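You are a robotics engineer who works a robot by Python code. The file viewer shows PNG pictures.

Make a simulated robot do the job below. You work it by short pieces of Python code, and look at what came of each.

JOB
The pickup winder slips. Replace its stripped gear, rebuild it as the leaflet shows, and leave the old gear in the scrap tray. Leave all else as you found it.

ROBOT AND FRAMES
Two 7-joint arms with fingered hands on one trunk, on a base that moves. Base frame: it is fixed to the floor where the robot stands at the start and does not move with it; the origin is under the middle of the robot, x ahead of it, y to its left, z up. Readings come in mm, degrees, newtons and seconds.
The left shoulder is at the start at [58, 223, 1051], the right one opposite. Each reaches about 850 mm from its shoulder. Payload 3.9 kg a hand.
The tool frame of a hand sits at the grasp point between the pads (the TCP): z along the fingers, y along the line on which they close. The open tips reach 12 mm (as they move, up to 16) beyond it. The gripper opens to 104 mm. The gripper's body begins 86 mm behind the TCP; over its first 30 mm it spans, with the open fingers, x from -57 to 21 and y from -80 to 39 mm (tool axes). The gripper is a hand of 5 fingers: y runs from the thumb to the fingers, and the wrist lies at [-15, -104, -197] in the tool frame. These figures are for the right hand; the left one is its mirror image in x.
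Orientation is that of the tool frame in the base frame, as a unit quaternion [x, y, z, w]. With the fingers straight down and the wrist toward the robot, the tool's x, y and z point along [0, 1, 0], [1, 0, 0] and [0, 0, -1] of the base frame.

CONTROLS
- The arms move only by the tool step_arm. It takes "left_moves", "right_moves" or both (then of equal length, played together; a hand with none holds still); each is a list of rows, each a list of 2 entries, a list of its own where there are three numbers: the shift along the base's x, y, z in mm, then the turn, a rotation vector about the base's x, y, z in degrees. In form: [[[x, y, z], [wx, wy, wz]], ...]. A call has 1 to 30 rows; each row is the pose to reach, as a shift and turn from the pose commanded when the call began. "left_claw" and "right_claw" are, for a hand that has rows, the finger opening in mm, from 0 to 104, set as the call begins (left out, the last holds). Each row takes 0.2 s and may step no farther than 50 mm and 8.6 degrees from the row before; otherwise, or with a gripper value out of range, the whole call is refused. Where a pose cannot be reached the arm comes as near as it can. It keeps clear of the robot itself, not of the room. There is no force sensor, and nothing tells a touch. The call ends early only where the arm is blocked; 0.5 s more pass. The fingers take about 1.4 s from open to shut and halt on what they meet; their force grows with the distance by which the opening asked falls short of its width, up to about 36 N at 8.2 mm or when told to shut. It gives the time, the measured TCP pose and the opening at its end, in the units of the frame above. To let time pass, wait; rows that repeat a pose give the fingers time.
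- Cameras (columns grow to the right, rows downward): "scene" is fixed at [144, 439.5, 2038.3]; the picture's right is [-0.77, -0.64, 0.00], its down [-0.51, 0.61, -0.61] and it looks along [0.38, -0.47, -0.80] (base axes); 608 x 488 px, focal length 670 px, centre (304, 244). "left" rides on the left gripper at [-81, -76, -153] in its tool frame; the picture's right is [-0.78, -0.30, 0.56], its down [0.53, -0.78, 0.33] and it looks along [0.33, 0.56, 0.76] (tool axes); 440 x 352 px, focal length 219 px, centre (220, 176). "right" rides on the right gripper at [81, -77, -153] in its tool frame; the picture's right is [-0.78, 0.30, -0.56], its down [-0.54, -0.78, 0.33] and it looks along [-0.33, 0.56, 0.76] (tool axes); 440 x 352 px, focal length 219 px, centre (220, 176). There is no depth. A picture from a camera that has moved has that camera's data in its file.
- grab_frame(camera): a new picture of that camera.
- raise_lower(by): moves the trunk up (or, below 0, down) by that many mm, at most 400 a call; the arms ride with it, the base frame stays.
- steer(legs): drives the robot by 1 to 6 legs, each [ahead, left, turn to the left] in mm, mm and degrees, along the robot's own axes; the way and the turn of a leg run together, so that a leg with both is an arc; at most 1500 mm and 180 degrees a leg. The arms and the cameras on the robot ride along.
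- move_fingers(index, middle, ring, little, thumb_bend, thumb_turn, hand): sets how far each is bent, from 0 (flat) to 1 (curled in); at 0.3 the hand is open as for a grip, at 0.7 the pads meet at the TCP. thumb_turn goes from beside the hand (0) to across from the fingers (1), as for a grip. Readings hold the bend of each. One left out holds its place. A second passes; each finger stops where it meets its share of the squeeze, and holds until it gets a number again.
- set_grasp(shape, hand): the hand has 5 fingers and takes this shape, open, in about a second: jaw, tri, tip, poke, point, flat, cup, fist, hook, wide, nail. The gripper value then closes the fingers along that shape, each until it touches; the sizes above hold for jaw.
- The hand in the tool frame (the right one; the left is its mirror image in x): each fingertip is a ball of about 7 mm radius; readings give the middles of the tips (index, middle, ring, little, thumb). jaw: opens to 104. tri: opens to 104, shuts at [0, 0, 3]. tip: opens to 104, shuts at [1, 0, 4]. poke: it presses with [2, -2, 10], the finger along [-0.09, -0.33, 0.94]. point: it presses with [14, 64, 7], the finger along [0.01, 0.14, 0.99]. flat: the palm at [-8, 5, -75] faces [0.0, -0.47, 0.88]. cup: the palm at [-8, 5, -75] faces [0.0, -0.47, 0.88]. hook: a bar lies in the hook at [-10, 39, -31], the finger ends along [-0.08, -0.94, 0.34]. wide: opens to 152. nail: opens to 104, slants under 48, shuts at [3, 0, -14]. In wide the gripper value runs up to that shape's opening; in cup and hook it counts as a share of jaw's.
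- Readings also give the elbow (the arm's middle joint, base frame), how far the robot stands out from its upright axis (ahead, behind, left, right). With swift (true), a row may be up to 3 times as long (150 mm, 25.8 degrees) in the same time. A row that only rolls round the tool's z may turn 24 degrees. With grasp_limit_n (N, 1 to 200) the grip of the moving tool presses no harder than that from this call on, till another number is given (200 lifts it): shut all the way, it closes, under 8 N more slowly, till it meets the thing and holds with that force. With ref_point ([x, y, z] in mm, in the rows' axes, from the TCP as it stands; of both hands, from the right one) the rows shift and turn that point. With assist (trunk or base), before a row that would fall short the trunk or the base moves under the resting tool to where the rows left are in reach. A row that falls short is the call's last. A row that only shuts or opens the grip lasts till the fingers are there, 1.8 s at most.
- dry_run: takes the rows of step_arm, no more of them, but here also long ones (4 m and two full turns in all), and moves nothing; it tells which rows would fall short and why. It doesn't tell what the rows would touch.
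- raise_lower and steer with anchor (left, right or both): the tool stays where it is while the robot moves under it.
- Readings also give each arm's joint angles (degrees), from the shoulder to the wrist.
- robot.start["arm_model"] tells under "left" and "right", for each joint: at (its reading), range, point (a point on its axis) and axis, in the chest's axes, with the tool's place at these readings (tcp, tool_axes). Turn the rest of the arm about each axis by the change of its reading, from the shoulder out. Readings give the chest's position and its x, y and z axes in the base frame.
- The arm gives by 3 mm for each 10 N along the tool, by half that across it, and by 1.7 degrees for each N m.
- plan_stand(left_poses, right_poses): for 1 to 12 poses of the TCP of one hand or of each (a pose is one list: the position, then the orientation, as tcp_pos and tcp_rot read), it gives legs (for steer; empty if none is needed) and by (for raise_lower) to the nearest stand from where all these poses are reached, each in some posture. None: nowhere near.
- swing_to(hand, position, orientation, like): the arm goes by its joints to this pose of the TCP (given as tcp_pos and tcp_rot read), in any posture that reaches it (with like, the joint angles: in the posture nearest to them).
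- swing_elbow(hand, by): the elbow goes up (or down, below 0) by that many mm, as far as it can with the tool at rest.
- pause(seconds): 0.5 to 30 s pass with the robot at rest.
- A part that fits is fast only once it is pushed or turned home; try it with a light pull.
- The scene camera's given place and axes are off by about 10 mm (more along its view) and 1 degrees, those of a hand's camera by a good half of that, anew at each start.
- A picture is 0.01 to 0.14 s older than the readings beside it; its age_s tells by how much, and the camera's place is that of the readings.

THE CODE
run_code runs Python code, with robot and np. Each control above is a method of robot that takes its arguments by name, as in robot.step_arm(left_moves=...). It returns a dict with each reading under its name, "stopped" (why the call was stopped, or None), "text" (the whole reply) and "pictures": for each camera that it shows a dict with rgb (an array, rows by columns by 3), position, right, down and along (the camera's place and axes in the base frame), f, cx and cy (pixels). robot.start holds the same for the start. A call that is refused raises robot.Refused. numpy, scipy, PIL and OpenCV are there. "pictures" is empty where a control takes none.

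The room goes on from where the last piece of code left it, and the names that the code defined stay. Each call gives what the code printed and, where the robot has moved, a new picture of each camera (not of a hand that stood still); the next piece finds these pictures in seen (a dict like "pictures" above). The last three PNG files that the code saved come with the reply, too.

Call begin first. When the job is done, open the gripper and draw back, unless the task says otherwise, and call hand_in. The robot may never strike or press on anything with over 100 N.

Request:
begin()

```text
The code runs in /workdir/runs/start0.
time_s: 0.0
left_tcp_pos: [433.2, -61.4, 1046.9]
left_tcp_rot: [0.707, 0.707, 0.0, -0.001]
left_finger_gap: 103.6
left_shape: jaw
left_bend: [0.3, 0.3, 0.3, 0.3, 0.3, 0.97]
left_fingertips: [[-5.3, 58.1, 2.7], [10.8, 59.1, 4.2], [27.8, 59.7, 0.0], [43.3, 56.8, -18.9], [-0.1, -59.0, 2.1]]
left_joint angles: [111.8, 4.9, -65.6, 102.7, 68.4, -115.2, 87.6]
left_elbow: [378.0, 231.1, 1129.7]
right_tcp_pos: [365.2, -400.2, 1000.0]
right_tcp_rot: [0.708, 0.707, 0.0, 0.0]
right_finger_gap: 103.5
right_shape: jaw
right_bend: [0.3, 0.3, 0.3, 0.3, 0.3, 0.97]
right_fingertips: [[7.1, 56.9, 3.8], [-11.6, 59.2, 4.2], [-28.5, 58.8, 0.2], [-43.8, 57.5, -18.8], [-0.1, -59.1, 1.8]]
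right_joint angles: [48.5, 120.2, -22.9, 127.7, 104.5, -56.6, 26.6]
right_elbow: [-26.6, -509.4, 1185.6]
trunk travel left (down, up): [-175.0, 216.0]
robot x, y, heading: [3.4, -1.3, 0.1]
stands out: [509.0, 424.0, 297.0, 589.0]
chest position: [19.7, -2.9, 1055.6]
chest axes: [[0.9859, 0.0004, -0.1673], [0.0, 1.0, 0.0021], [0.1673, -0.0021, 0.9859]]
at 0 s; pictures: scene, right, left
```

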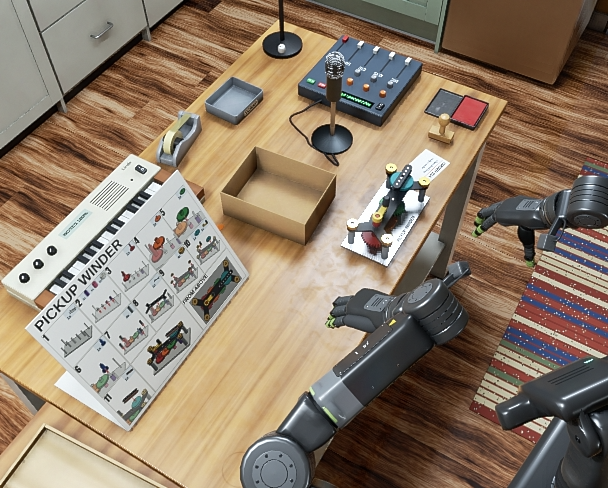

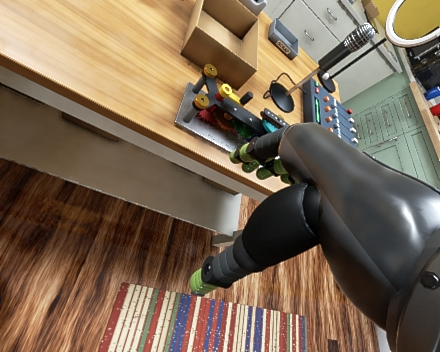

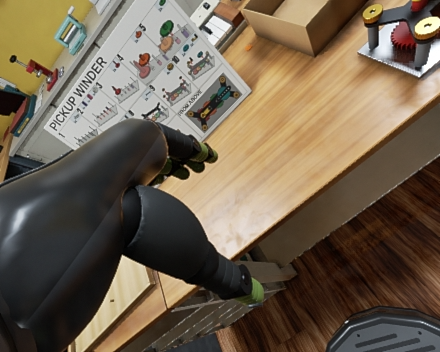

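```python
from PIL import Image
import json
print(robot.start.keys())
for k,v in robot.start['pictures'].items():
    print(k,{a:b for a,b in v.items() if a!='rgb'})
print(robot.start['arm_model'])
print(robot.start['text'])
def crop(p,box,s,name):
    im=Image.fromarray(p['rgb'] if isinstance(p,dict) else p).crop(box)
    im=im.resize((int(im.width*s),int(im.height*s)),Image.LANCZOS); im.save(name)
P=robot.start['pictures']
crop(P['scene'],(20,160,260,440),4,'a.png')
crop(P['scene'],(320,130,470,280),6,'b.png')
crop(P['scene'],(130,0,520,280),3,'c.png')
```

```text
dict_keys(['stopped', 'text', 'time_s', 'left_tcp_pos', 'left_tcp_rot', 'left_finger_gap', 'left_shape', 'left_bend', 'left_fingertips', 'left_joint angles', 'left_elbow', 'right_tcp_pos', 'right_tcp_rot', 'right_finger_gap', 'right_shape', 'right_bend', 'right_fingertips', 'right_joint angles', 'right_elbow', 'trunk travel left (down, up)', 'robot x, y, heading', 'stands out', 'chest position', 'chest axes', 'pictures', 'arm_model'])
scene {'position': array([ 144. ,  439.5, 2038.3]), 'right': array([-0.7722, -0.6354,  0.    ]), 'down': array([-0.5057,  0.6145, -0.6055]), 'along': array([ 0.3848, -0.4676, -0.7958]), 'f': 670.4, 'cx': 304.0, 'cy': 244.0, 'age_s': 0.032}
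right {'position': array([ 288.4, -320. , 1154. ]), 'right': array([ 0.2974, -0.7765,  0.5555]), 'down': array([-0.7766, -0.5352, -0.3325]), 'along': array([ 0.5555, -0.3326, -0.7621]), 'f': 218.8, 'cx': 220.0, 'cy': 176.0, 'age_s': 0.023}
left {'position': array([ 355.5, -141.9, 1196.9]), 'right': array([-0.2966, -0.7749, -0.5583]), 'down': array([-0.7768,  0.5359, -0.331 ]), 'along': array([ 0.5556,  0.3355, -0.7607]), 'f': 218.8, 'cx': 220.0, 'cy': 176.0, 'age_s': 0.052}
{'left': {'at': [111.79, 4.85, -65.6, 102.68, 68.43, -115.17, 87.59], 'range': [[-66.0, 170.0], [-23.0, 147.0], [-147.0, 147.0], [2.0, 144.0], [-164.0, 164.0], [-115.0, 115.0], [-172.0, 172.0]], 'point': [[39.2, 155.7, 0.2], [39.2, 225.2, 0.1], [130.1, 233.6, 36.5], [340.6, 235.0, 129.7], [330.8, 145.2, 169.9], [272.6, -40.5, 236.2], [312.5, -40.6, 198.5]], 'axis': [[-0.0003, -1.0, 0.0021], [-0.3719, 0.002, 0.9283], [-0.925, -0.085, -0.3704], [0.3709, -0.4134, -0.8316], [0.2835, 0.9031, -0.3225], [-0.6861, -0.044, -0.7262], [-0.727, 0.0024, 0.6867]], 'slides': [False, False, False, False, False, False, False], 'tcp': [408.5, -56.1, 59.3], 'tool_axes': [[0.0004, 1.0, -0.0031], [0.9859, 0.0001, 0.1674], [0.1674, -0.0031, -0.9859]]}, 'right': {'at': [48.51, 120.22, -22.95, 127.74, 104.5, -56.65, 26.64], 'range': [[-66.0, 170.0], [-23.0, 147.0], [-147.0, 147.0], [2.0, 144.0], [-164.0, 164.0], [-115.0, 115.0], [-172.0, 172.0]], 'point': [[39.1, -151.3, 0.8], [39.1, -220.9, 1.0], [2.0, -305.7, 33.9], [-67.4, -507.6, 120.0], [25.5, -487.5, 147.0], [213.2, -410.6, 180.9], [253.2, -410.8, 143.2]], 'axis': [[-0.0003, -1.0, 0.0021], [-0.662, -0.0013, -0.7495], [-0.3775, -0.8633, 0.3349], [-0.3382, 0.4652, 0.818], [0.9128, 0.3737, 0.1648], [0.3065, -0.8934, 0.3286], [0.7274, -0.0029, -0.6862]], 'slides': [False,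 False, False, False, False, False, False], 'tcp': [349.3, -396.3, 4.0], 'tool_axes': [[0.0014, 1.0, -0.0027], [0.9858, -0.0009, 0.1679], [0.1679, -0.0029, -0.9858]]}}
time_s: 0.0
left_tcp_pos: [433.2, -61.4, 1046.9]
left_tcp_rot: [0.707, 0.707, 0.0, -0.001]
left_finger_gap: 103.6
left_shape: jaw
left_bend: [0.3, 0.3, 0.3, 0.3, 0.3, 0.97]
left_fingertips: [[-5.3, 58.1, 2.7], [10.8, 59.1, 4.2], [27.8, 59.7, 0.0], [43.3, 56.8, -18.9], [-0.1, -59.0, 2.1]]
left_joint angles: [111.8, 4.9, -65.6, 102.7, 68.4, -115.2, 87.6]
left_elbow: [378.0, 231.1, 1129.7]
right_tcp_pos: [365.2, -400.2, 1000.0]
right_tcp_rot: [0.708, 0.707, 0.0, 0.0]
right_finger_gap: 103.5
right_shape: jaw
right_bend: [0.3, 0.3, 0.3, 0.3, 0.3, 0.97]
right_fingertips: [[7.1, 56.9, 3.8], [-11.6, 59.2, 4.2], [-28.5, 58.8, 0.2], [-43.8, 57.5, -18.8], [-0.1, -59.1, 1.8]]
right_joint angles: [48.5, 120.2, -22.9, 127.7, 104.5, -56.6, 26.6]
right_elbow: [-26.6, -509.4, 1185.6]
trunk travel left (down, up): [-175.0, 216.0]
robot x, y, heading: [3.4, -1.3, 0.1]
stands out: [509.0, 424.0, 297.0, 589.0]
chest position: [19.7, -2.9, 1055.6]
chest axes: [[0.9859, 0.0004, -0.1673], [0.0, 1.0, 0.0021], [0.1673, -0.0021, 0.9859]]
at 0 s; pictures: a.png, b.png, c.png
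```

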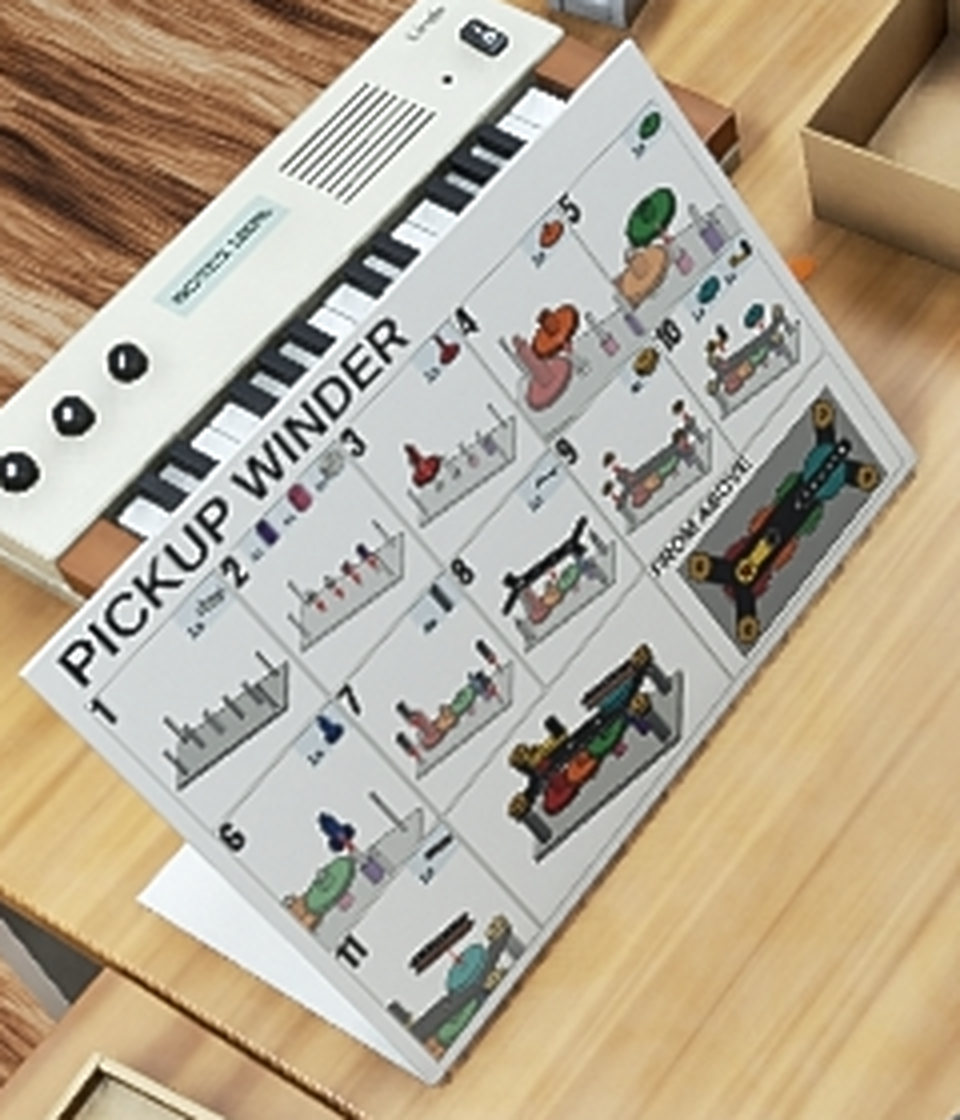

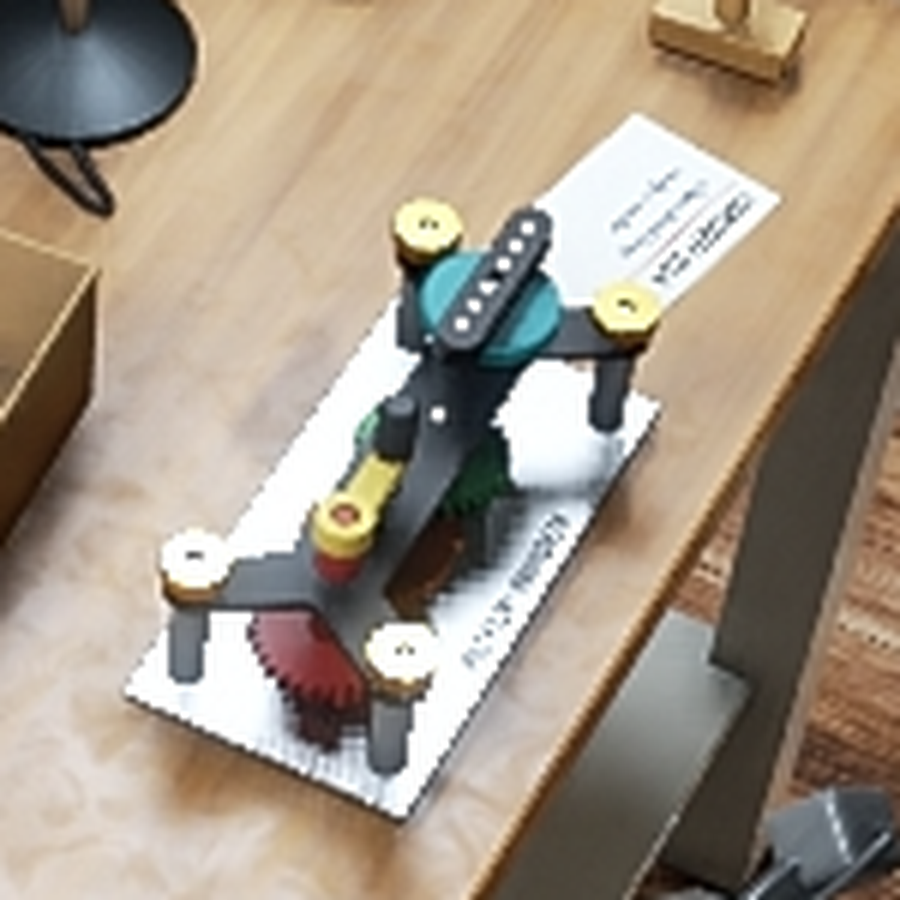

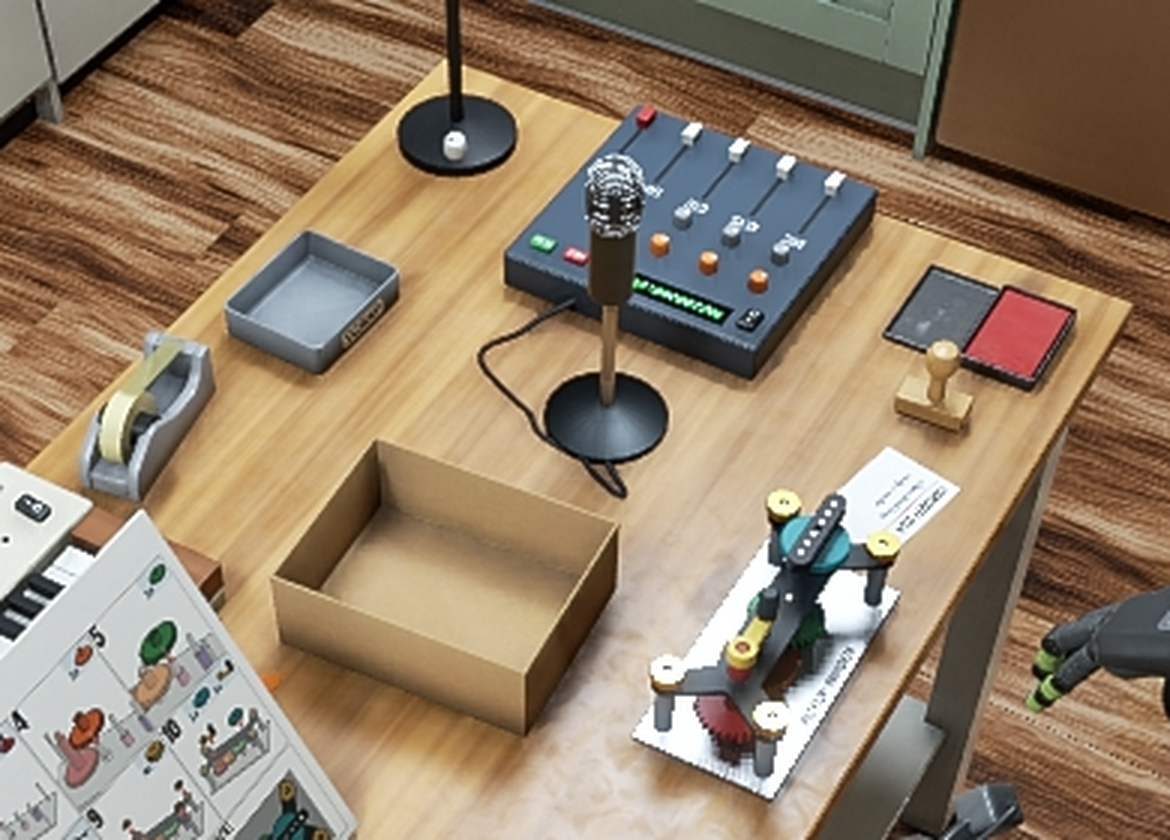

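```python
from scipy.spatial.transform import Rotation as Rot
import cv2
np.set_printoptions(precision=1,suppress=True,linewidth=150)
def ray(p,u,v):
    d=np.array(p['along'])+(u-p['cx'])/p['f']*np.array(p['right'])+(v-p['cy'])/p['f']*np.array(p['down'])
    return np.array(p['position'],float),d/np.linalg.norm(d)
def onz(p,u,v,z):
    o,d=ray(p,u,v); return o+d*(z-o[2])/d[2]
def proj(p,X):
    X=np.asarray(X,float)-p['position']; z=X@p['along']
    return np.stack([p['cx']+p['f']*(X@p['right'])/z,p['cy']+p['f']*(X@p['down'])/z],-1)
def tri(obs):
    A=np.zeros((3,3));b=np.zeros(3)
    for p,u,v in obs:
        o,d=ray(p,u,v);M=np.eye(3)-np.outer(d,d);A+=M;b+=M@o
    X=np.linalg.solve(A,b)
    return X,[proj(p,X)-[u,v] for p,u,v in obs]
crop(P['right'],(160,40,310,190),6,'a.png')
crop(P['left'],(320,0,440,100),7,'b.png')
crop(P['left'],(30,0,270,190),5,'c.png')
```

```text
at 0 s; pictures: a.png, b.png, c.png
```

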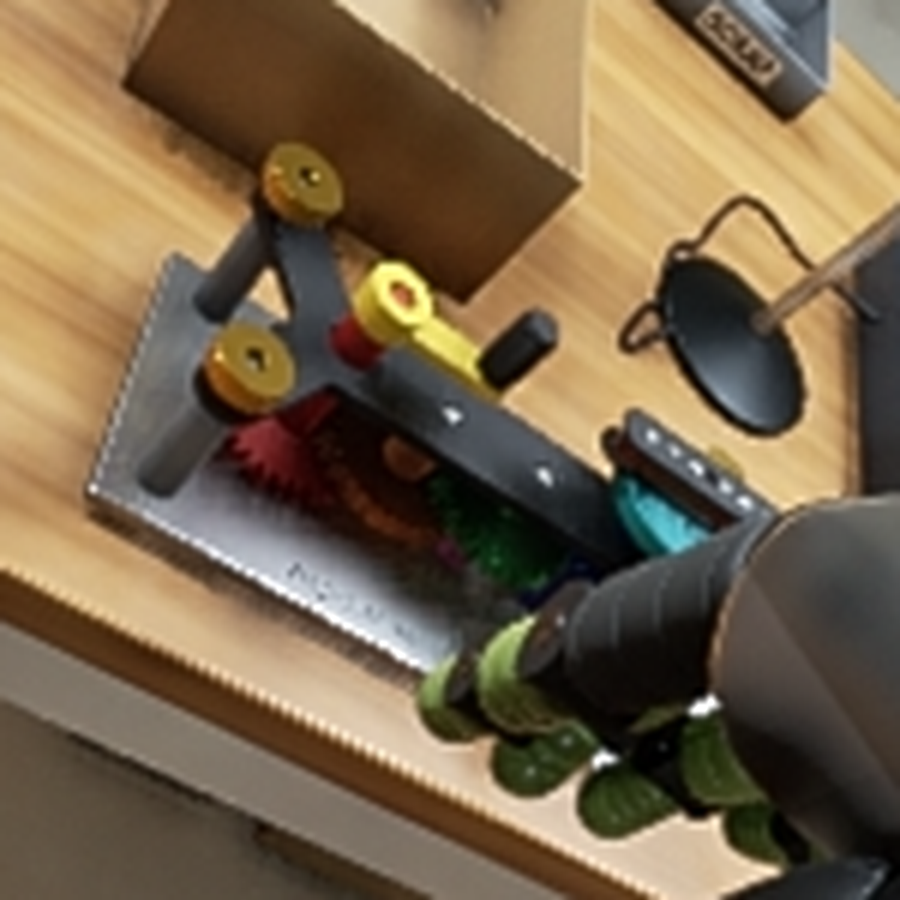

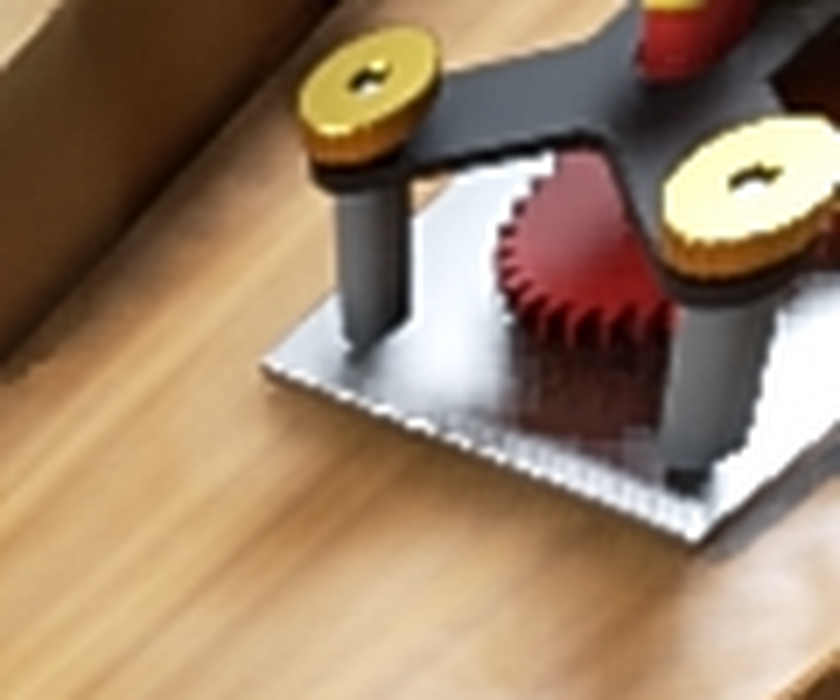

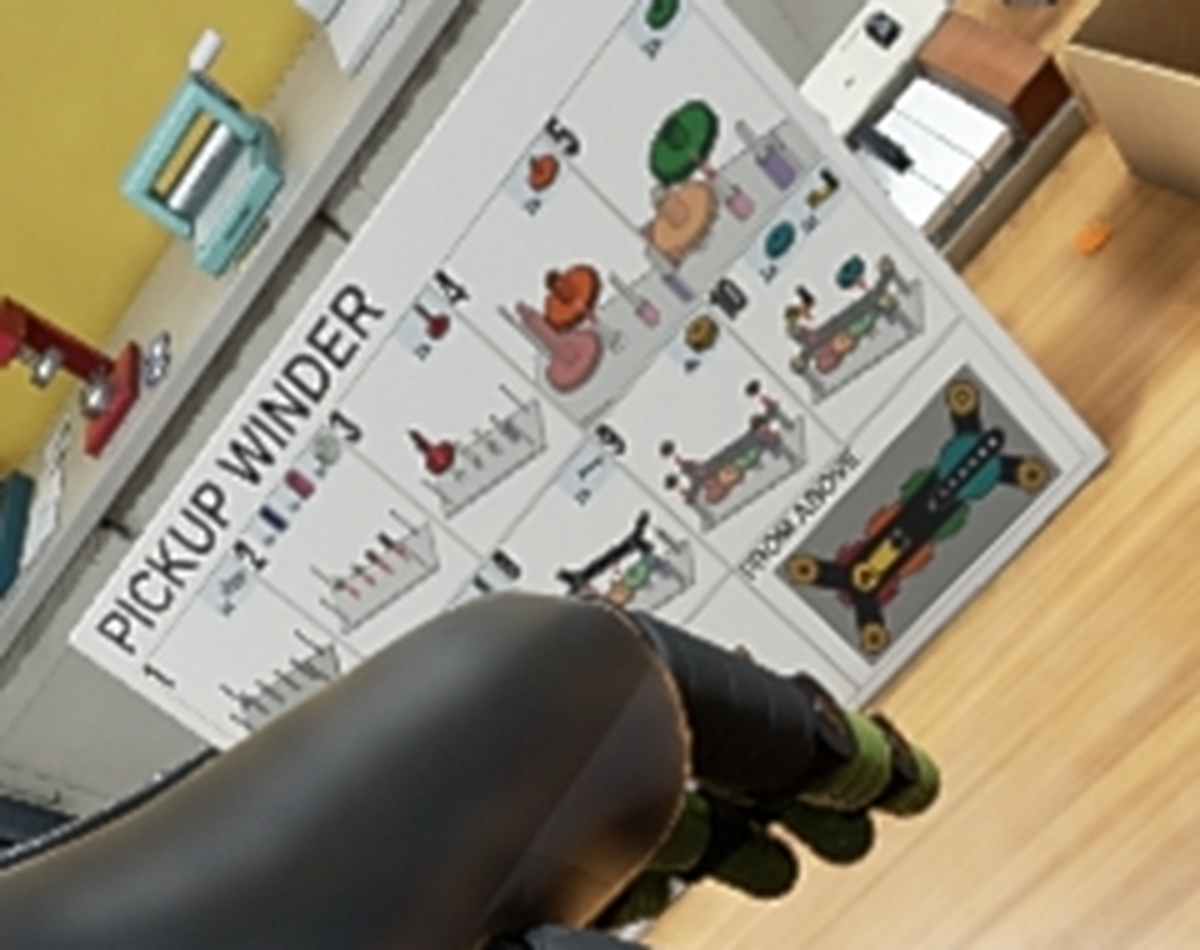

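```python
S,R_,L=P['scene'],P['right'],P['left']
def c_(box,s,u,v): return (box[0]+u/s-0.5+0.5,box[1]+v/s-0.5+0.5)
bs=(320,130);br=(160,40);bl=(320,0)
print('near corner',tri([(S,*c_(bs,6,400,818)),(R_,*c_(br,6,88,490)),(L,*c_(bl,7,697,538))]))
print('far corner',tri([(S,*c_(bs,6,124,690)),(R_,*c_(br,6,176,253)),(L,*c_(bl,7,262,365))]))
print('nut near',tri([(S,*c_(bs,6,403,650)),(R_,*c_(br,6,255,357)),(L,*c_(bl,7,755,178))]))
print('nut far',tri([(S,*c_(bs,6,195,555)),(R_,*c_(br,6,308,177)),(L,*c_(bl,7,369,79))]))
print('leaflet br',tri([(S,20+917/4,160+463/4),(L,30+1110/5,455/5)]))
print('leaflet tl',tri([(S,20+20/4,160+675/4),(L,30+68/5,637/5)]))
print('box',tri([(S,130+618/3,522/3),(R_,*c_(br,6,580,180))]))
print('box bottom',tri([(S,130+525/3,733/3),(R_,*c_(br,6,123,82))]))
```

```text
near corner (array([ 548.3, -331.6,  849.3]), [array([-1.2, -3.3]), array([-2.4,  0.1]), array([2.2, 2.2])])
far corner (array([ 659.6, -314.6,  846.1]), [array([-0.5, -2. ]), array([-1.6, -0.2]), array([1.2, 0.7])])
nut near (array([ 564.9, -346.1,  915.6]), [array([-1.1, -1.8]), array([-1.5, -0.8]), array([3.7, 1. ])])
nut far (array([ 646.6, -334.5,  912.6]), [array([-0.6, -0.8]), array([-0.5, -0.8]), array([2. , 0.5])])
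leaflet br (array([ 769.4, -131.7,  829.3]), [array([ 0. , -2.2]), array([-0.2,  2.1])])
leaflet tl (array([ 858.5,  298.7, 1071.7]), [array([-0.2, -1.8]), array([0.3, 1.2])])
box (array([ 757.4, -419.4,  913.7]), [array([-0.5,  1.3]), array([ 1.5, -0.1])])
box bottom (array([ 724.1, -268.9,  837.2]), [array([-0. , -0.9]), array([-0.9,  0.2])])
at 0 s; pictures: none, as the robot has not moved
```

```python
from PIL import ImageDraw
def ortho(p,z,xr,yr,s,name=None,grid=50):
    # image: up = +x, right = -y
    xs=np.arange(xr[1],xr[0],-1/s); ys=np.arange(yr[1],yr[0],-1/s)
    X,Y=np.meshgrid(xs,ys,indexing='ij')
    uv=proj(p,np.stack([X,Y,np.full_like(X,z)],-1)).astype(np.float32)
    im=cv2.remap(p['rgb'],uv[...,0]-0.5,uv[...,1]-0.5,cv2.INTER_CUBIC)
    im=Image.fromarray(im); d=ImageDraw.Draw(im)
    if grid:
        for x in np.arange(np.ceil(xr[0]/grid)*grid,xr[1],grid):
            r=(xr[1]-x)*s; d.line([(0,r),(12,r)],fill='cyan'); d.text((14,r-5),str(int(x)),fill='cyan')
            for y in np.arange(np.ceil(yr[0]/grid)*grid,yr[1],grid):
                c=(yr[1]-y)*s; d.line([(c-2,r),(c+2,r)],fill='cyan');d.line([(c,r-2),(c,r+2)],fill='cyan')
        for y in np.arange(np.ceil(yr[0]/grid)*grid,yr[1],grid):
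            c=(yr[1]-y)*s; d.line([(c,0),(c,12)],fill='cyan'); d.text((c-10,14),str(int(y)),fill='cyan')
    if name: im.save(name)
    return im
ortho(S,838,(350,1350),(-1100,500),0.85,'a.png',100)
```

```text
at 0 s; pictures: a.png
```

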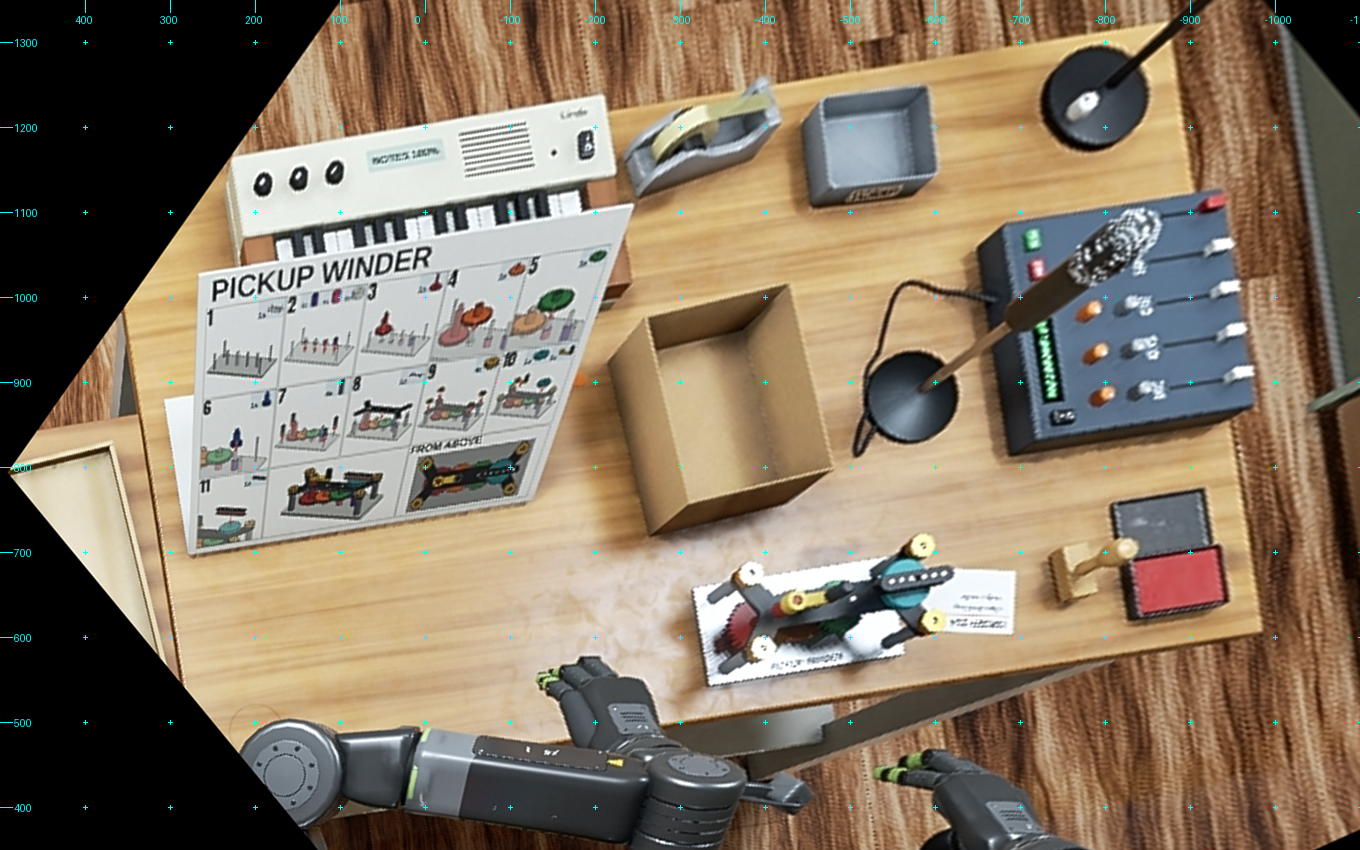

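```python
import time
ST=dict(robot.start)
AM=robot.start['arm_model']
def upd(r):
    for k,v in r.items():
        if k not in('pictures','text'): ST[k]=v
    if r.get('stopped'): print('STOPPED:',r['stopped'])
    return r
def pose(h): return np.array(ST[h+'_tcp_pos'],float),Rot.from_quat(ST[h+'_tcp_rot'])
# camera in tool frame from start data
CAM={}
for h in('left','right'):
    p,r=pose(h); c=P[h]
    Rc=np.stack([c['right'],c['down'],c['along']],1)
    CAM[h]=(r.inv().apply(c['position']-p),r.inv()*Rot.from_matrix(Rc))
    print(h,CAM[h][0],np.round(CAM[h][1].as_matrix().T,3).tolist())
def chest():
    return np.array(ST['chest position'],float),np.array(ST['chest axes'],float).T
def fk(h,q,ch=None,full=False):
    m=AM[h]; Rm=np.eye(3); t=np.zeros(3); pts=[];axs=[]
    for i in range(7):
        a=np.array(m['axis'][i]);a=a/np.linalg.norm(a);p=np.array(m['point'][i])
        pts.append(Rm@p+t);axs.append(Rm@a)
        Ri=Rot.from_rotvec(a*np.radians(q[i]-m['at'][i])).as_matrix()
        t=Rm@(p-Ri@p)+t; Rm=Rm@Ri
    cp,cR=ch if ch is not None else chest()
    pos=cR@(Rm@np.array(m['tcp'])+t)+cp; Rt=cR@Rm@np.array(m['tool_axes']).T
    if full: return pos,Rt,np.array([cR@p+cp for p in pts]),np.array([cR@a for a in axs])
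    return pos,Rt
def ik(h,pos,rot,q0=None,ch=None,it=80):
    q=np.array(ST[h+'_joint angles'] if q0 is None else q0,float); rg=np.array(AM[h]['range']); mid=rg.mean(1);hw=(rg[:,1]-rg[:,0])/2
    Rg=rot.as_matrix()
    for k in range(it):
        p,Rt,pts,axs=fk(h,q,ch,True)
        e=np.r_[(pos-p)/200,Rot.from_matrix(Rg@Rt.T).as_rotvec()]
        J=np.vstack([np.cross(axs,p-pts).T/200,axs.T])
        Ji=J.T@np.linalg.inv(J@J.T+0.003*np.eye(6))
        n=-((q-mid)/hw)**5*0.15*(k<it-15)
        dq=Ji@e+(np.eye(7)-Ji@J)@n
        dq*=min(1,0.3/max(1e-9,np.abs(dq).max()))
        q=np.clip(q+np.degrees(dq),rg[:,0],rg[:,1])
    return q,np.linalg.norm(e[:3])*200,np.degrees(np.linalg.norm(e[3:])),np.min(np.minimum(q-rg[:,0],rg[:,1]-q))
for h in('left','right'): print(fk(h,ST[h+'_joint angles']))
def campose(h,cpos,target,down):
    al=np.array(target,float)-cpos; al/=np.linalg.norm(al)
    dn=np.array(down,float); dn-=al*(dn@al); dn/=np.linalg.norm(dn)
    Rc=Rot.from_matrix(np.stack([np.cross(dn,al),dn,al],1))
    r=Rc*CAM[h][1].inv(); return np.array(cpos)-r.apply(CAM[h][0]),r
def rows_to(h,pos,rot=None,step=40,astep=7,frm=None):
    p,r=frm if frm is not None else pose(h)
    d=np.array(pos,float)-p; w=np.zeros(3) if rot is None else (rot*r.inv()).as_rotvec(degrees=True)
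    n=int(max(1,np.ceil(np.linalg.norm(d)/step),np.ceil(np.linalg.norm(w)/astep)))
    return [[(d*(i+1)/n).tolist(),(w*(i+1)/n).tolist()] for i in range(n)]
def move(h,pos,rot=None,claw=None,step=40,astep=7,**kw):
    for _ in range(5):
        rows=rows_to(h,pos,rot,step,astep); more=len(rows)>30
        a={h+'_moves':rows[:30]}
        if claw is not None: a[h+'_claw']=claw
        r=upd(robot.step_arm(**a,**kw))
        if not more or r.get('stopped'): break
    p,rr=pose(h)
    print(h,'at',p,'err',p-pos,'ang',None if rot is None else round(np.degrees((rr*rot.inv()).magnitude()),1),'gap',ST[h+'_finger_gap'],'q',ST[h+'_joint angles'])
    return r
def grab(c):
    r=robot.grab_frame(camera=c); upd(r); return r['pictures'][c]
def show(p,name,s=2.5,box=None):
    crop(p,box or (0,0,p['rgb'].shape[1],p['rgb'].shape[0]),s,name)
BL=np.array([697,277,838.]);BR=np.array([765,-128,838.]);TL=np.array([858,299,1072.])
ex=(BR-BL)/np.linalg.norm(BR-BL);ey=(TL-BL);ey-=ex*(ey@ex);print(np.linalg.norm(ey));ey/=np.linalg.norm(ey);nl=np.cross(ex,ey);print(nl)
C0=(TL+BR)/2
for roll in (-60,-30,0,30,60):
    cp=C0+nl*300
    dn=Rot.from_rotvec(nl*np.radians(roll)).apply(-ey)
    p,r=campose('left',cp,C0,dn)
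    print(roll,p,np.round(r.as_matrix()[:,2],2).tolist(),ik('left',p,r))
```

```text
left [ -80.3  -77.9 -150. ] [[-0.776, -0.296, 0.558], [0.535, -0.776, 0.333], [0.334, 0.557, 0.76]]
right [  80.1  -76.9 -154. ] [[-0.776, 0.298, -0.556], [-0.536, -0.776, 0.332], [-0.332, 0.556, 0.762]]
(array([ 432.6,  -58.5, 1045.8]), array([[-0.,  1.,  0.],
       [ 1.,  0., -0.],
       [-0.,  0., -1.]]))
(array([ 365.1, -399. , 1000.7]), array([[ 0.,  1.,  0.],
       [ 1., -0., -0.],
       [-0.,  0., -1.]]))
284.84447029626375
[-0.8 -0.1  0.6]
-60 [ 704.7   96.9 1008.8] [0.25, 0.05, -0.97] (array([103.3,  24.3, -71.4,  72.7,  59.7, -68.3,  24. ]), np.float64(1.6633378991627446e-13), np.float64(1.0392212382036039e-14), np.float64(46.70720499446374))
-30 [699.5  84.6 998.6] [0.35, -0.26, -0.9] (array([ 95.3,  29.7, -67.8,  85.8,  45.1, -63.8,  60.9]), np.float64(5.115907697472722e-13), np.float64(4.210133424758336e-14), np.float64(51.196334282569545))
0 [699.2  68.3 994.3] [0.52, -0.48, -0.71] (array([ 83.5,  27.7, -59.5,  93.8,  23.8, -67.9,  94.6]), np.float64(1.2141759591084923e-13), np.float64(1.286017390430647e-14), np.float64(47.14056551815038))
30 [703.9  52.5 997.2] [0.72, -0.54, -0.44] (array([ 66.2,  12. , -40.3,  95.2,  -3.4, -75.8, 111.3]), np.float64(1.1718571004216928e-13), np.float64(4.729544867665766e-15), np.float64(35.02212248928198))
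60 [ 712.3   41.2 1006.5] [0.89, -0.43, -0.17] (array([ 58.9,  -6.2, -28.9,  89.7, -28.1, -77. , 130.4]), np.float64(2.681298705072267e-13), np.float64(2.431872051852084e-14), np.float64(16.78946777323756))
at 0 s; pictures: none, as the robot has not moved
```

```python
CAM['left']=(np.array([-81,-76.5,-153.]),CAM['left'][1]);CAM['right']=(np.array([81,-76.5,-153.]),CAM['right'][1])
upd(robot.set_grasp(shape='fist',hand='left'))
def leafpose(a,b,dist,roll=-20):
    c=BL+ex*a+ey*b
    dn=Rot.from_rotvec(nl*np.radians(roll)).apply(-ey)
    return campose('left',c+nl*dist,c,dn)
p,r=leafpose(150,90,290,-10);print(p,(p-BL)@nl,ik('left',p,r))
move('left',p,r)
LF=[grab('left')];show(LF[-1],'a.png',3)
```

```text
[667.9 126.3 943. ] 103.97883722061124 (array([ 79. ,  40.2, -61.5, 102.3,  28.5, -61.8,  86.3]), np.float64(2.278173318171838e-13), np.float64(2.6720626559251554e-14), np.float64(41.69310938911495))
left at [666.  127.1 943.3] err [-1.9  0.8  0.3] ang 0.4 gap 0.0 q [88.5, 43.6, -75.2, 102.6, 30.2, -57.1, 95.3]
at 4 s; pictures: scene, left, a.png
```

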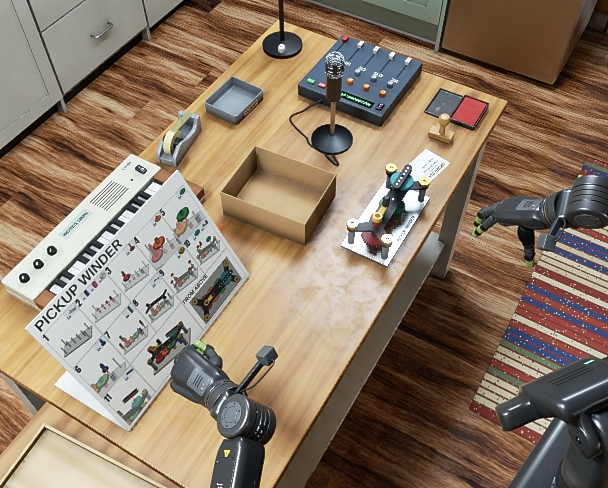

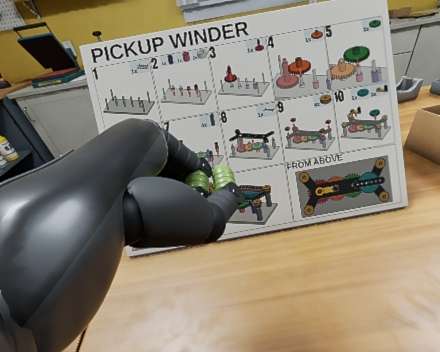

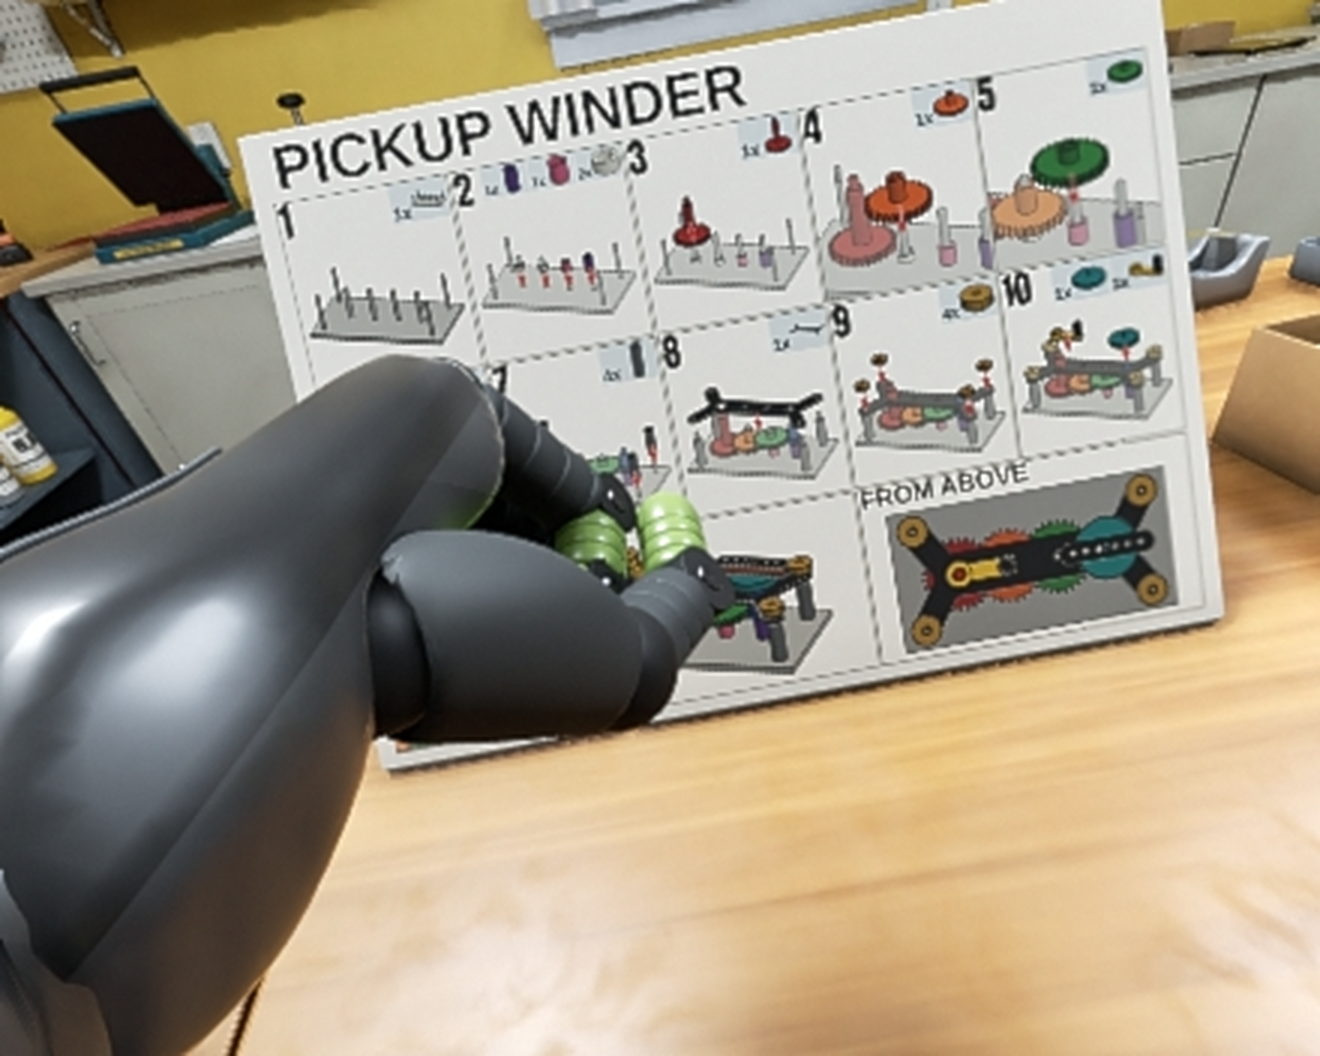

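```python
def lookpose(h,target,dirn,dist,pix,down):
    # camera at target - dirn*dist, with pixel pix on the target
    dirn=np.array(dirn,float);dirn/=np.linalg.norm(dirn)
    v=np.array([(pix[0]-220)/218.8,(pix[1]-176)/218.8,1]);v/=np.linalg.norm(v)
    Rc,_=Rot.align_vectors([dirn,down],[v,[0,1,0]],weights=[np.inf,1])
    r=Rc*CAM[h][1].inv(); cpos=np.array(target)-dirn*dist
    return cpos-r.apply(CAM[h][0]),r
# refine leaflet corners
print(tri([(S,20+917/4,160+463/4),(L,30+1110/5,455/5),(LF[0],1222/3,620/3)]))
print(tri([(S,20+20/4,160+675/4),(L,30+68/5,637/5),(LF[0],238/3,137/3)]))
print(tri([(S,20+433/4,160+1085/4),(LF[0],387/3,770/3)]))
def planeview(p,o,ex,ey,ar,br,s):
    A,B=np.meshgrid(np.arange(ar[0],ar[1],1/s),np.arange(br[1],br[0],-1/s))
    uv=proj(p,o+A[...,None]*ex+B[...,None]*ey).astype(np.float32)
    return cv2.remap(p['rgb'],uv[...,0]-0.5,uv[...,1]-0.5,cv2.INTER_CUBIC)
fistpts=np.array([[x,y,z] for x in(-28,58) for y in(-52,41) for z in(-129,-12)])
for a,b in[(80,190),(210,190),(340,190),(340,80),(210,80),(80,80)]:
    p,r=lookpose('left',BL+ex*a+ey*b,-nl,215,(320,110),-ey)
    W=p+r.apply(fistpts)
    print(p,((W-BL)@nl).min(),W[:,2].min(),ik('left',p,r))
```

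```text
(array([ 780.2, -131.1,  819.2]), [array([-3.5, -2. ]), array([-0.2,  2.3]), array([6.7, 2.3])])
(array([ 855.6,  300.3, 1073.9]), [array([-0.4, -0.8]), array([-1.4,  2. ]), array([4.3, 0.5])])
(array([708.6, 275.7, 823.6]), [array([-0.8, -1.5]), array([-0.9,  2.2])])
[710.6 276.7 964.5] 42.7227748365337 945.8948689512 (array([ 97.6,  41.1, -74.6,  82.4,  41.4, -77. ,  85.3]), np.float64(1.1368683772161603e-13), np.float64(1.206054029800649e-14), np.float64(37.97026044936021))
[732.2 148.5 964.5] 42.72277483653381 945.8948689512 (array([ 99.8,  22.7, -77.6,  72.6,  38. , -82.1,  92.7]), np.float64(2.3437142008433856e-13), np.float64(1.2326135860540915e-14), np.float64(32.899453071672724))
[753.7  20.3 964.5] 42.72277483653374 945.8948689512 (array([101.3,  -0.3, -77.6,  48.9,  34.7, -80.5,  93.3]), np.float64(4.655004020764636e-13), np.float64(1.3920189272867643e-14), np.float64(22.723484941797274))
[691.8   9.9 874.2] 42.72277483653373 855.5297655906605 (array([ 89.6,   6.5, -78.7,  71.4,  25.7, -88.9, 105.6]), np.float64(3.4110214398748283e-13), np.float64(1.0223463479123114e-14), np.float64(26.08492621081011))
[670.3 138.1 874.2] 42.7227748365338 855.5297655906605 (array([ 87.5,  28.5, -77.1,  91.2,  28.2, -87.6, 103.5]), np.float64(2.2737367544323206e-13), np.float64(1.2629893279911937e-14), np.float64(27.353316575823513))
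[648.8 266.3 874.2] 42.722774836533695 855.5297655906605 (array([ 83.5,  48.2, -72.3, 100.4,  31.4, -79.4,  96.5]), np.float64(3.26540580689313e-13), np.float64(2.0382189982364293e-14), np.float64(35.63526500722952))
at 4 s; pictures: none, as the robot has not moved
```

```python
BL=np.array([706,276,828.]);BR=np.array([772,-130,828.]);TL=np.array([857,299,1072.])
ex=(BR-BL)/np.linalg.norm(BR-BL);ey=(TL-BL);ey-=ex*(ey@ex);ey/=np.linalg.norm(ey);nl=np.cross(ex,ey)
LS=[]
for a,b in[(80,195),(210,195),(340,195),(330,80),(170,70),(60,80)]:
    d=-nl if b>150 else -nl+np.array([0,0,-.3])
    p,r=lookpose('left',BL+ex*a+ey*b,d,215,(320,110),-ey)
    W=p+r.apply(fistpts); print(((W-BL)@nl).min(),W[:,2].min())
    move('left',p,r); LS.append((a,b,grab('left')))
ims=[planeview(p,BL,ex,ey,(a-100,a+100),(b-85,b+85),4) for a,b,p in LS]
Image.fromarray(np.hstack(ims[:2])).save('a.png');Image.fromarray(np.hstack(ims[2:4])).save('b.png');Image.fromarray(np.hstack(ims[4:][::-1])).save('c.png')
```

```text
42.72277483653367 937.2171175965793
left at [717.1 275.9 958.6] err [ 0.8  0.8 -0.7] ang 0.5 gap 0.0 q [97.5, 41.9, -76.7, 83.8, 38.6, -74.5, 88.2]
42.72277483653369 937.2171175965793
left at [736.7 147.6 959.6] err [-0.5  0.8  0.3] ang 0.3 gap 0.0 q [99.6, 23.4, -79.0, 74.0, 35.9, -80.6, 94.8]
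42.722774836533716 937.2171175965793
left at [759.3  19.  958.6] err [ 1.3  0.5 -0.7] ang 0.2 gap 0.0 q [101.2, 1.2, -79.8, 52.0, 33.2, -79.4, 96.5]
48.32371592323372 876.3443913436827
left at [691.8  16.1 882.1] err [ 0.6 -1.6 -0.5] ang 0.4 gap 0.0 q [94.9, 7.0, -79.0, 66.6, 39.3, -88.9, 100.0]
48.32371592323376 867.8680634796367
left at [657.7 176.  875.6] err [-2.5  1.2  1.5] ang 0.2 gap 0.0 q [92.0, 33.6, -77.7, 89.9, 42.1, -87.2, 96.8]
48.32371592323381 876.3443913436827
left at [648.1 284.5 881.6] err [ 0.3  0.3 -1. ] ang 0.6 gap 0.0 q [90.3, 48.0, -74.5, 92.8, 46.0, -80.8, 87.3]
at 12 s; pictures: scene, left, a.png, b.png, c.png
```

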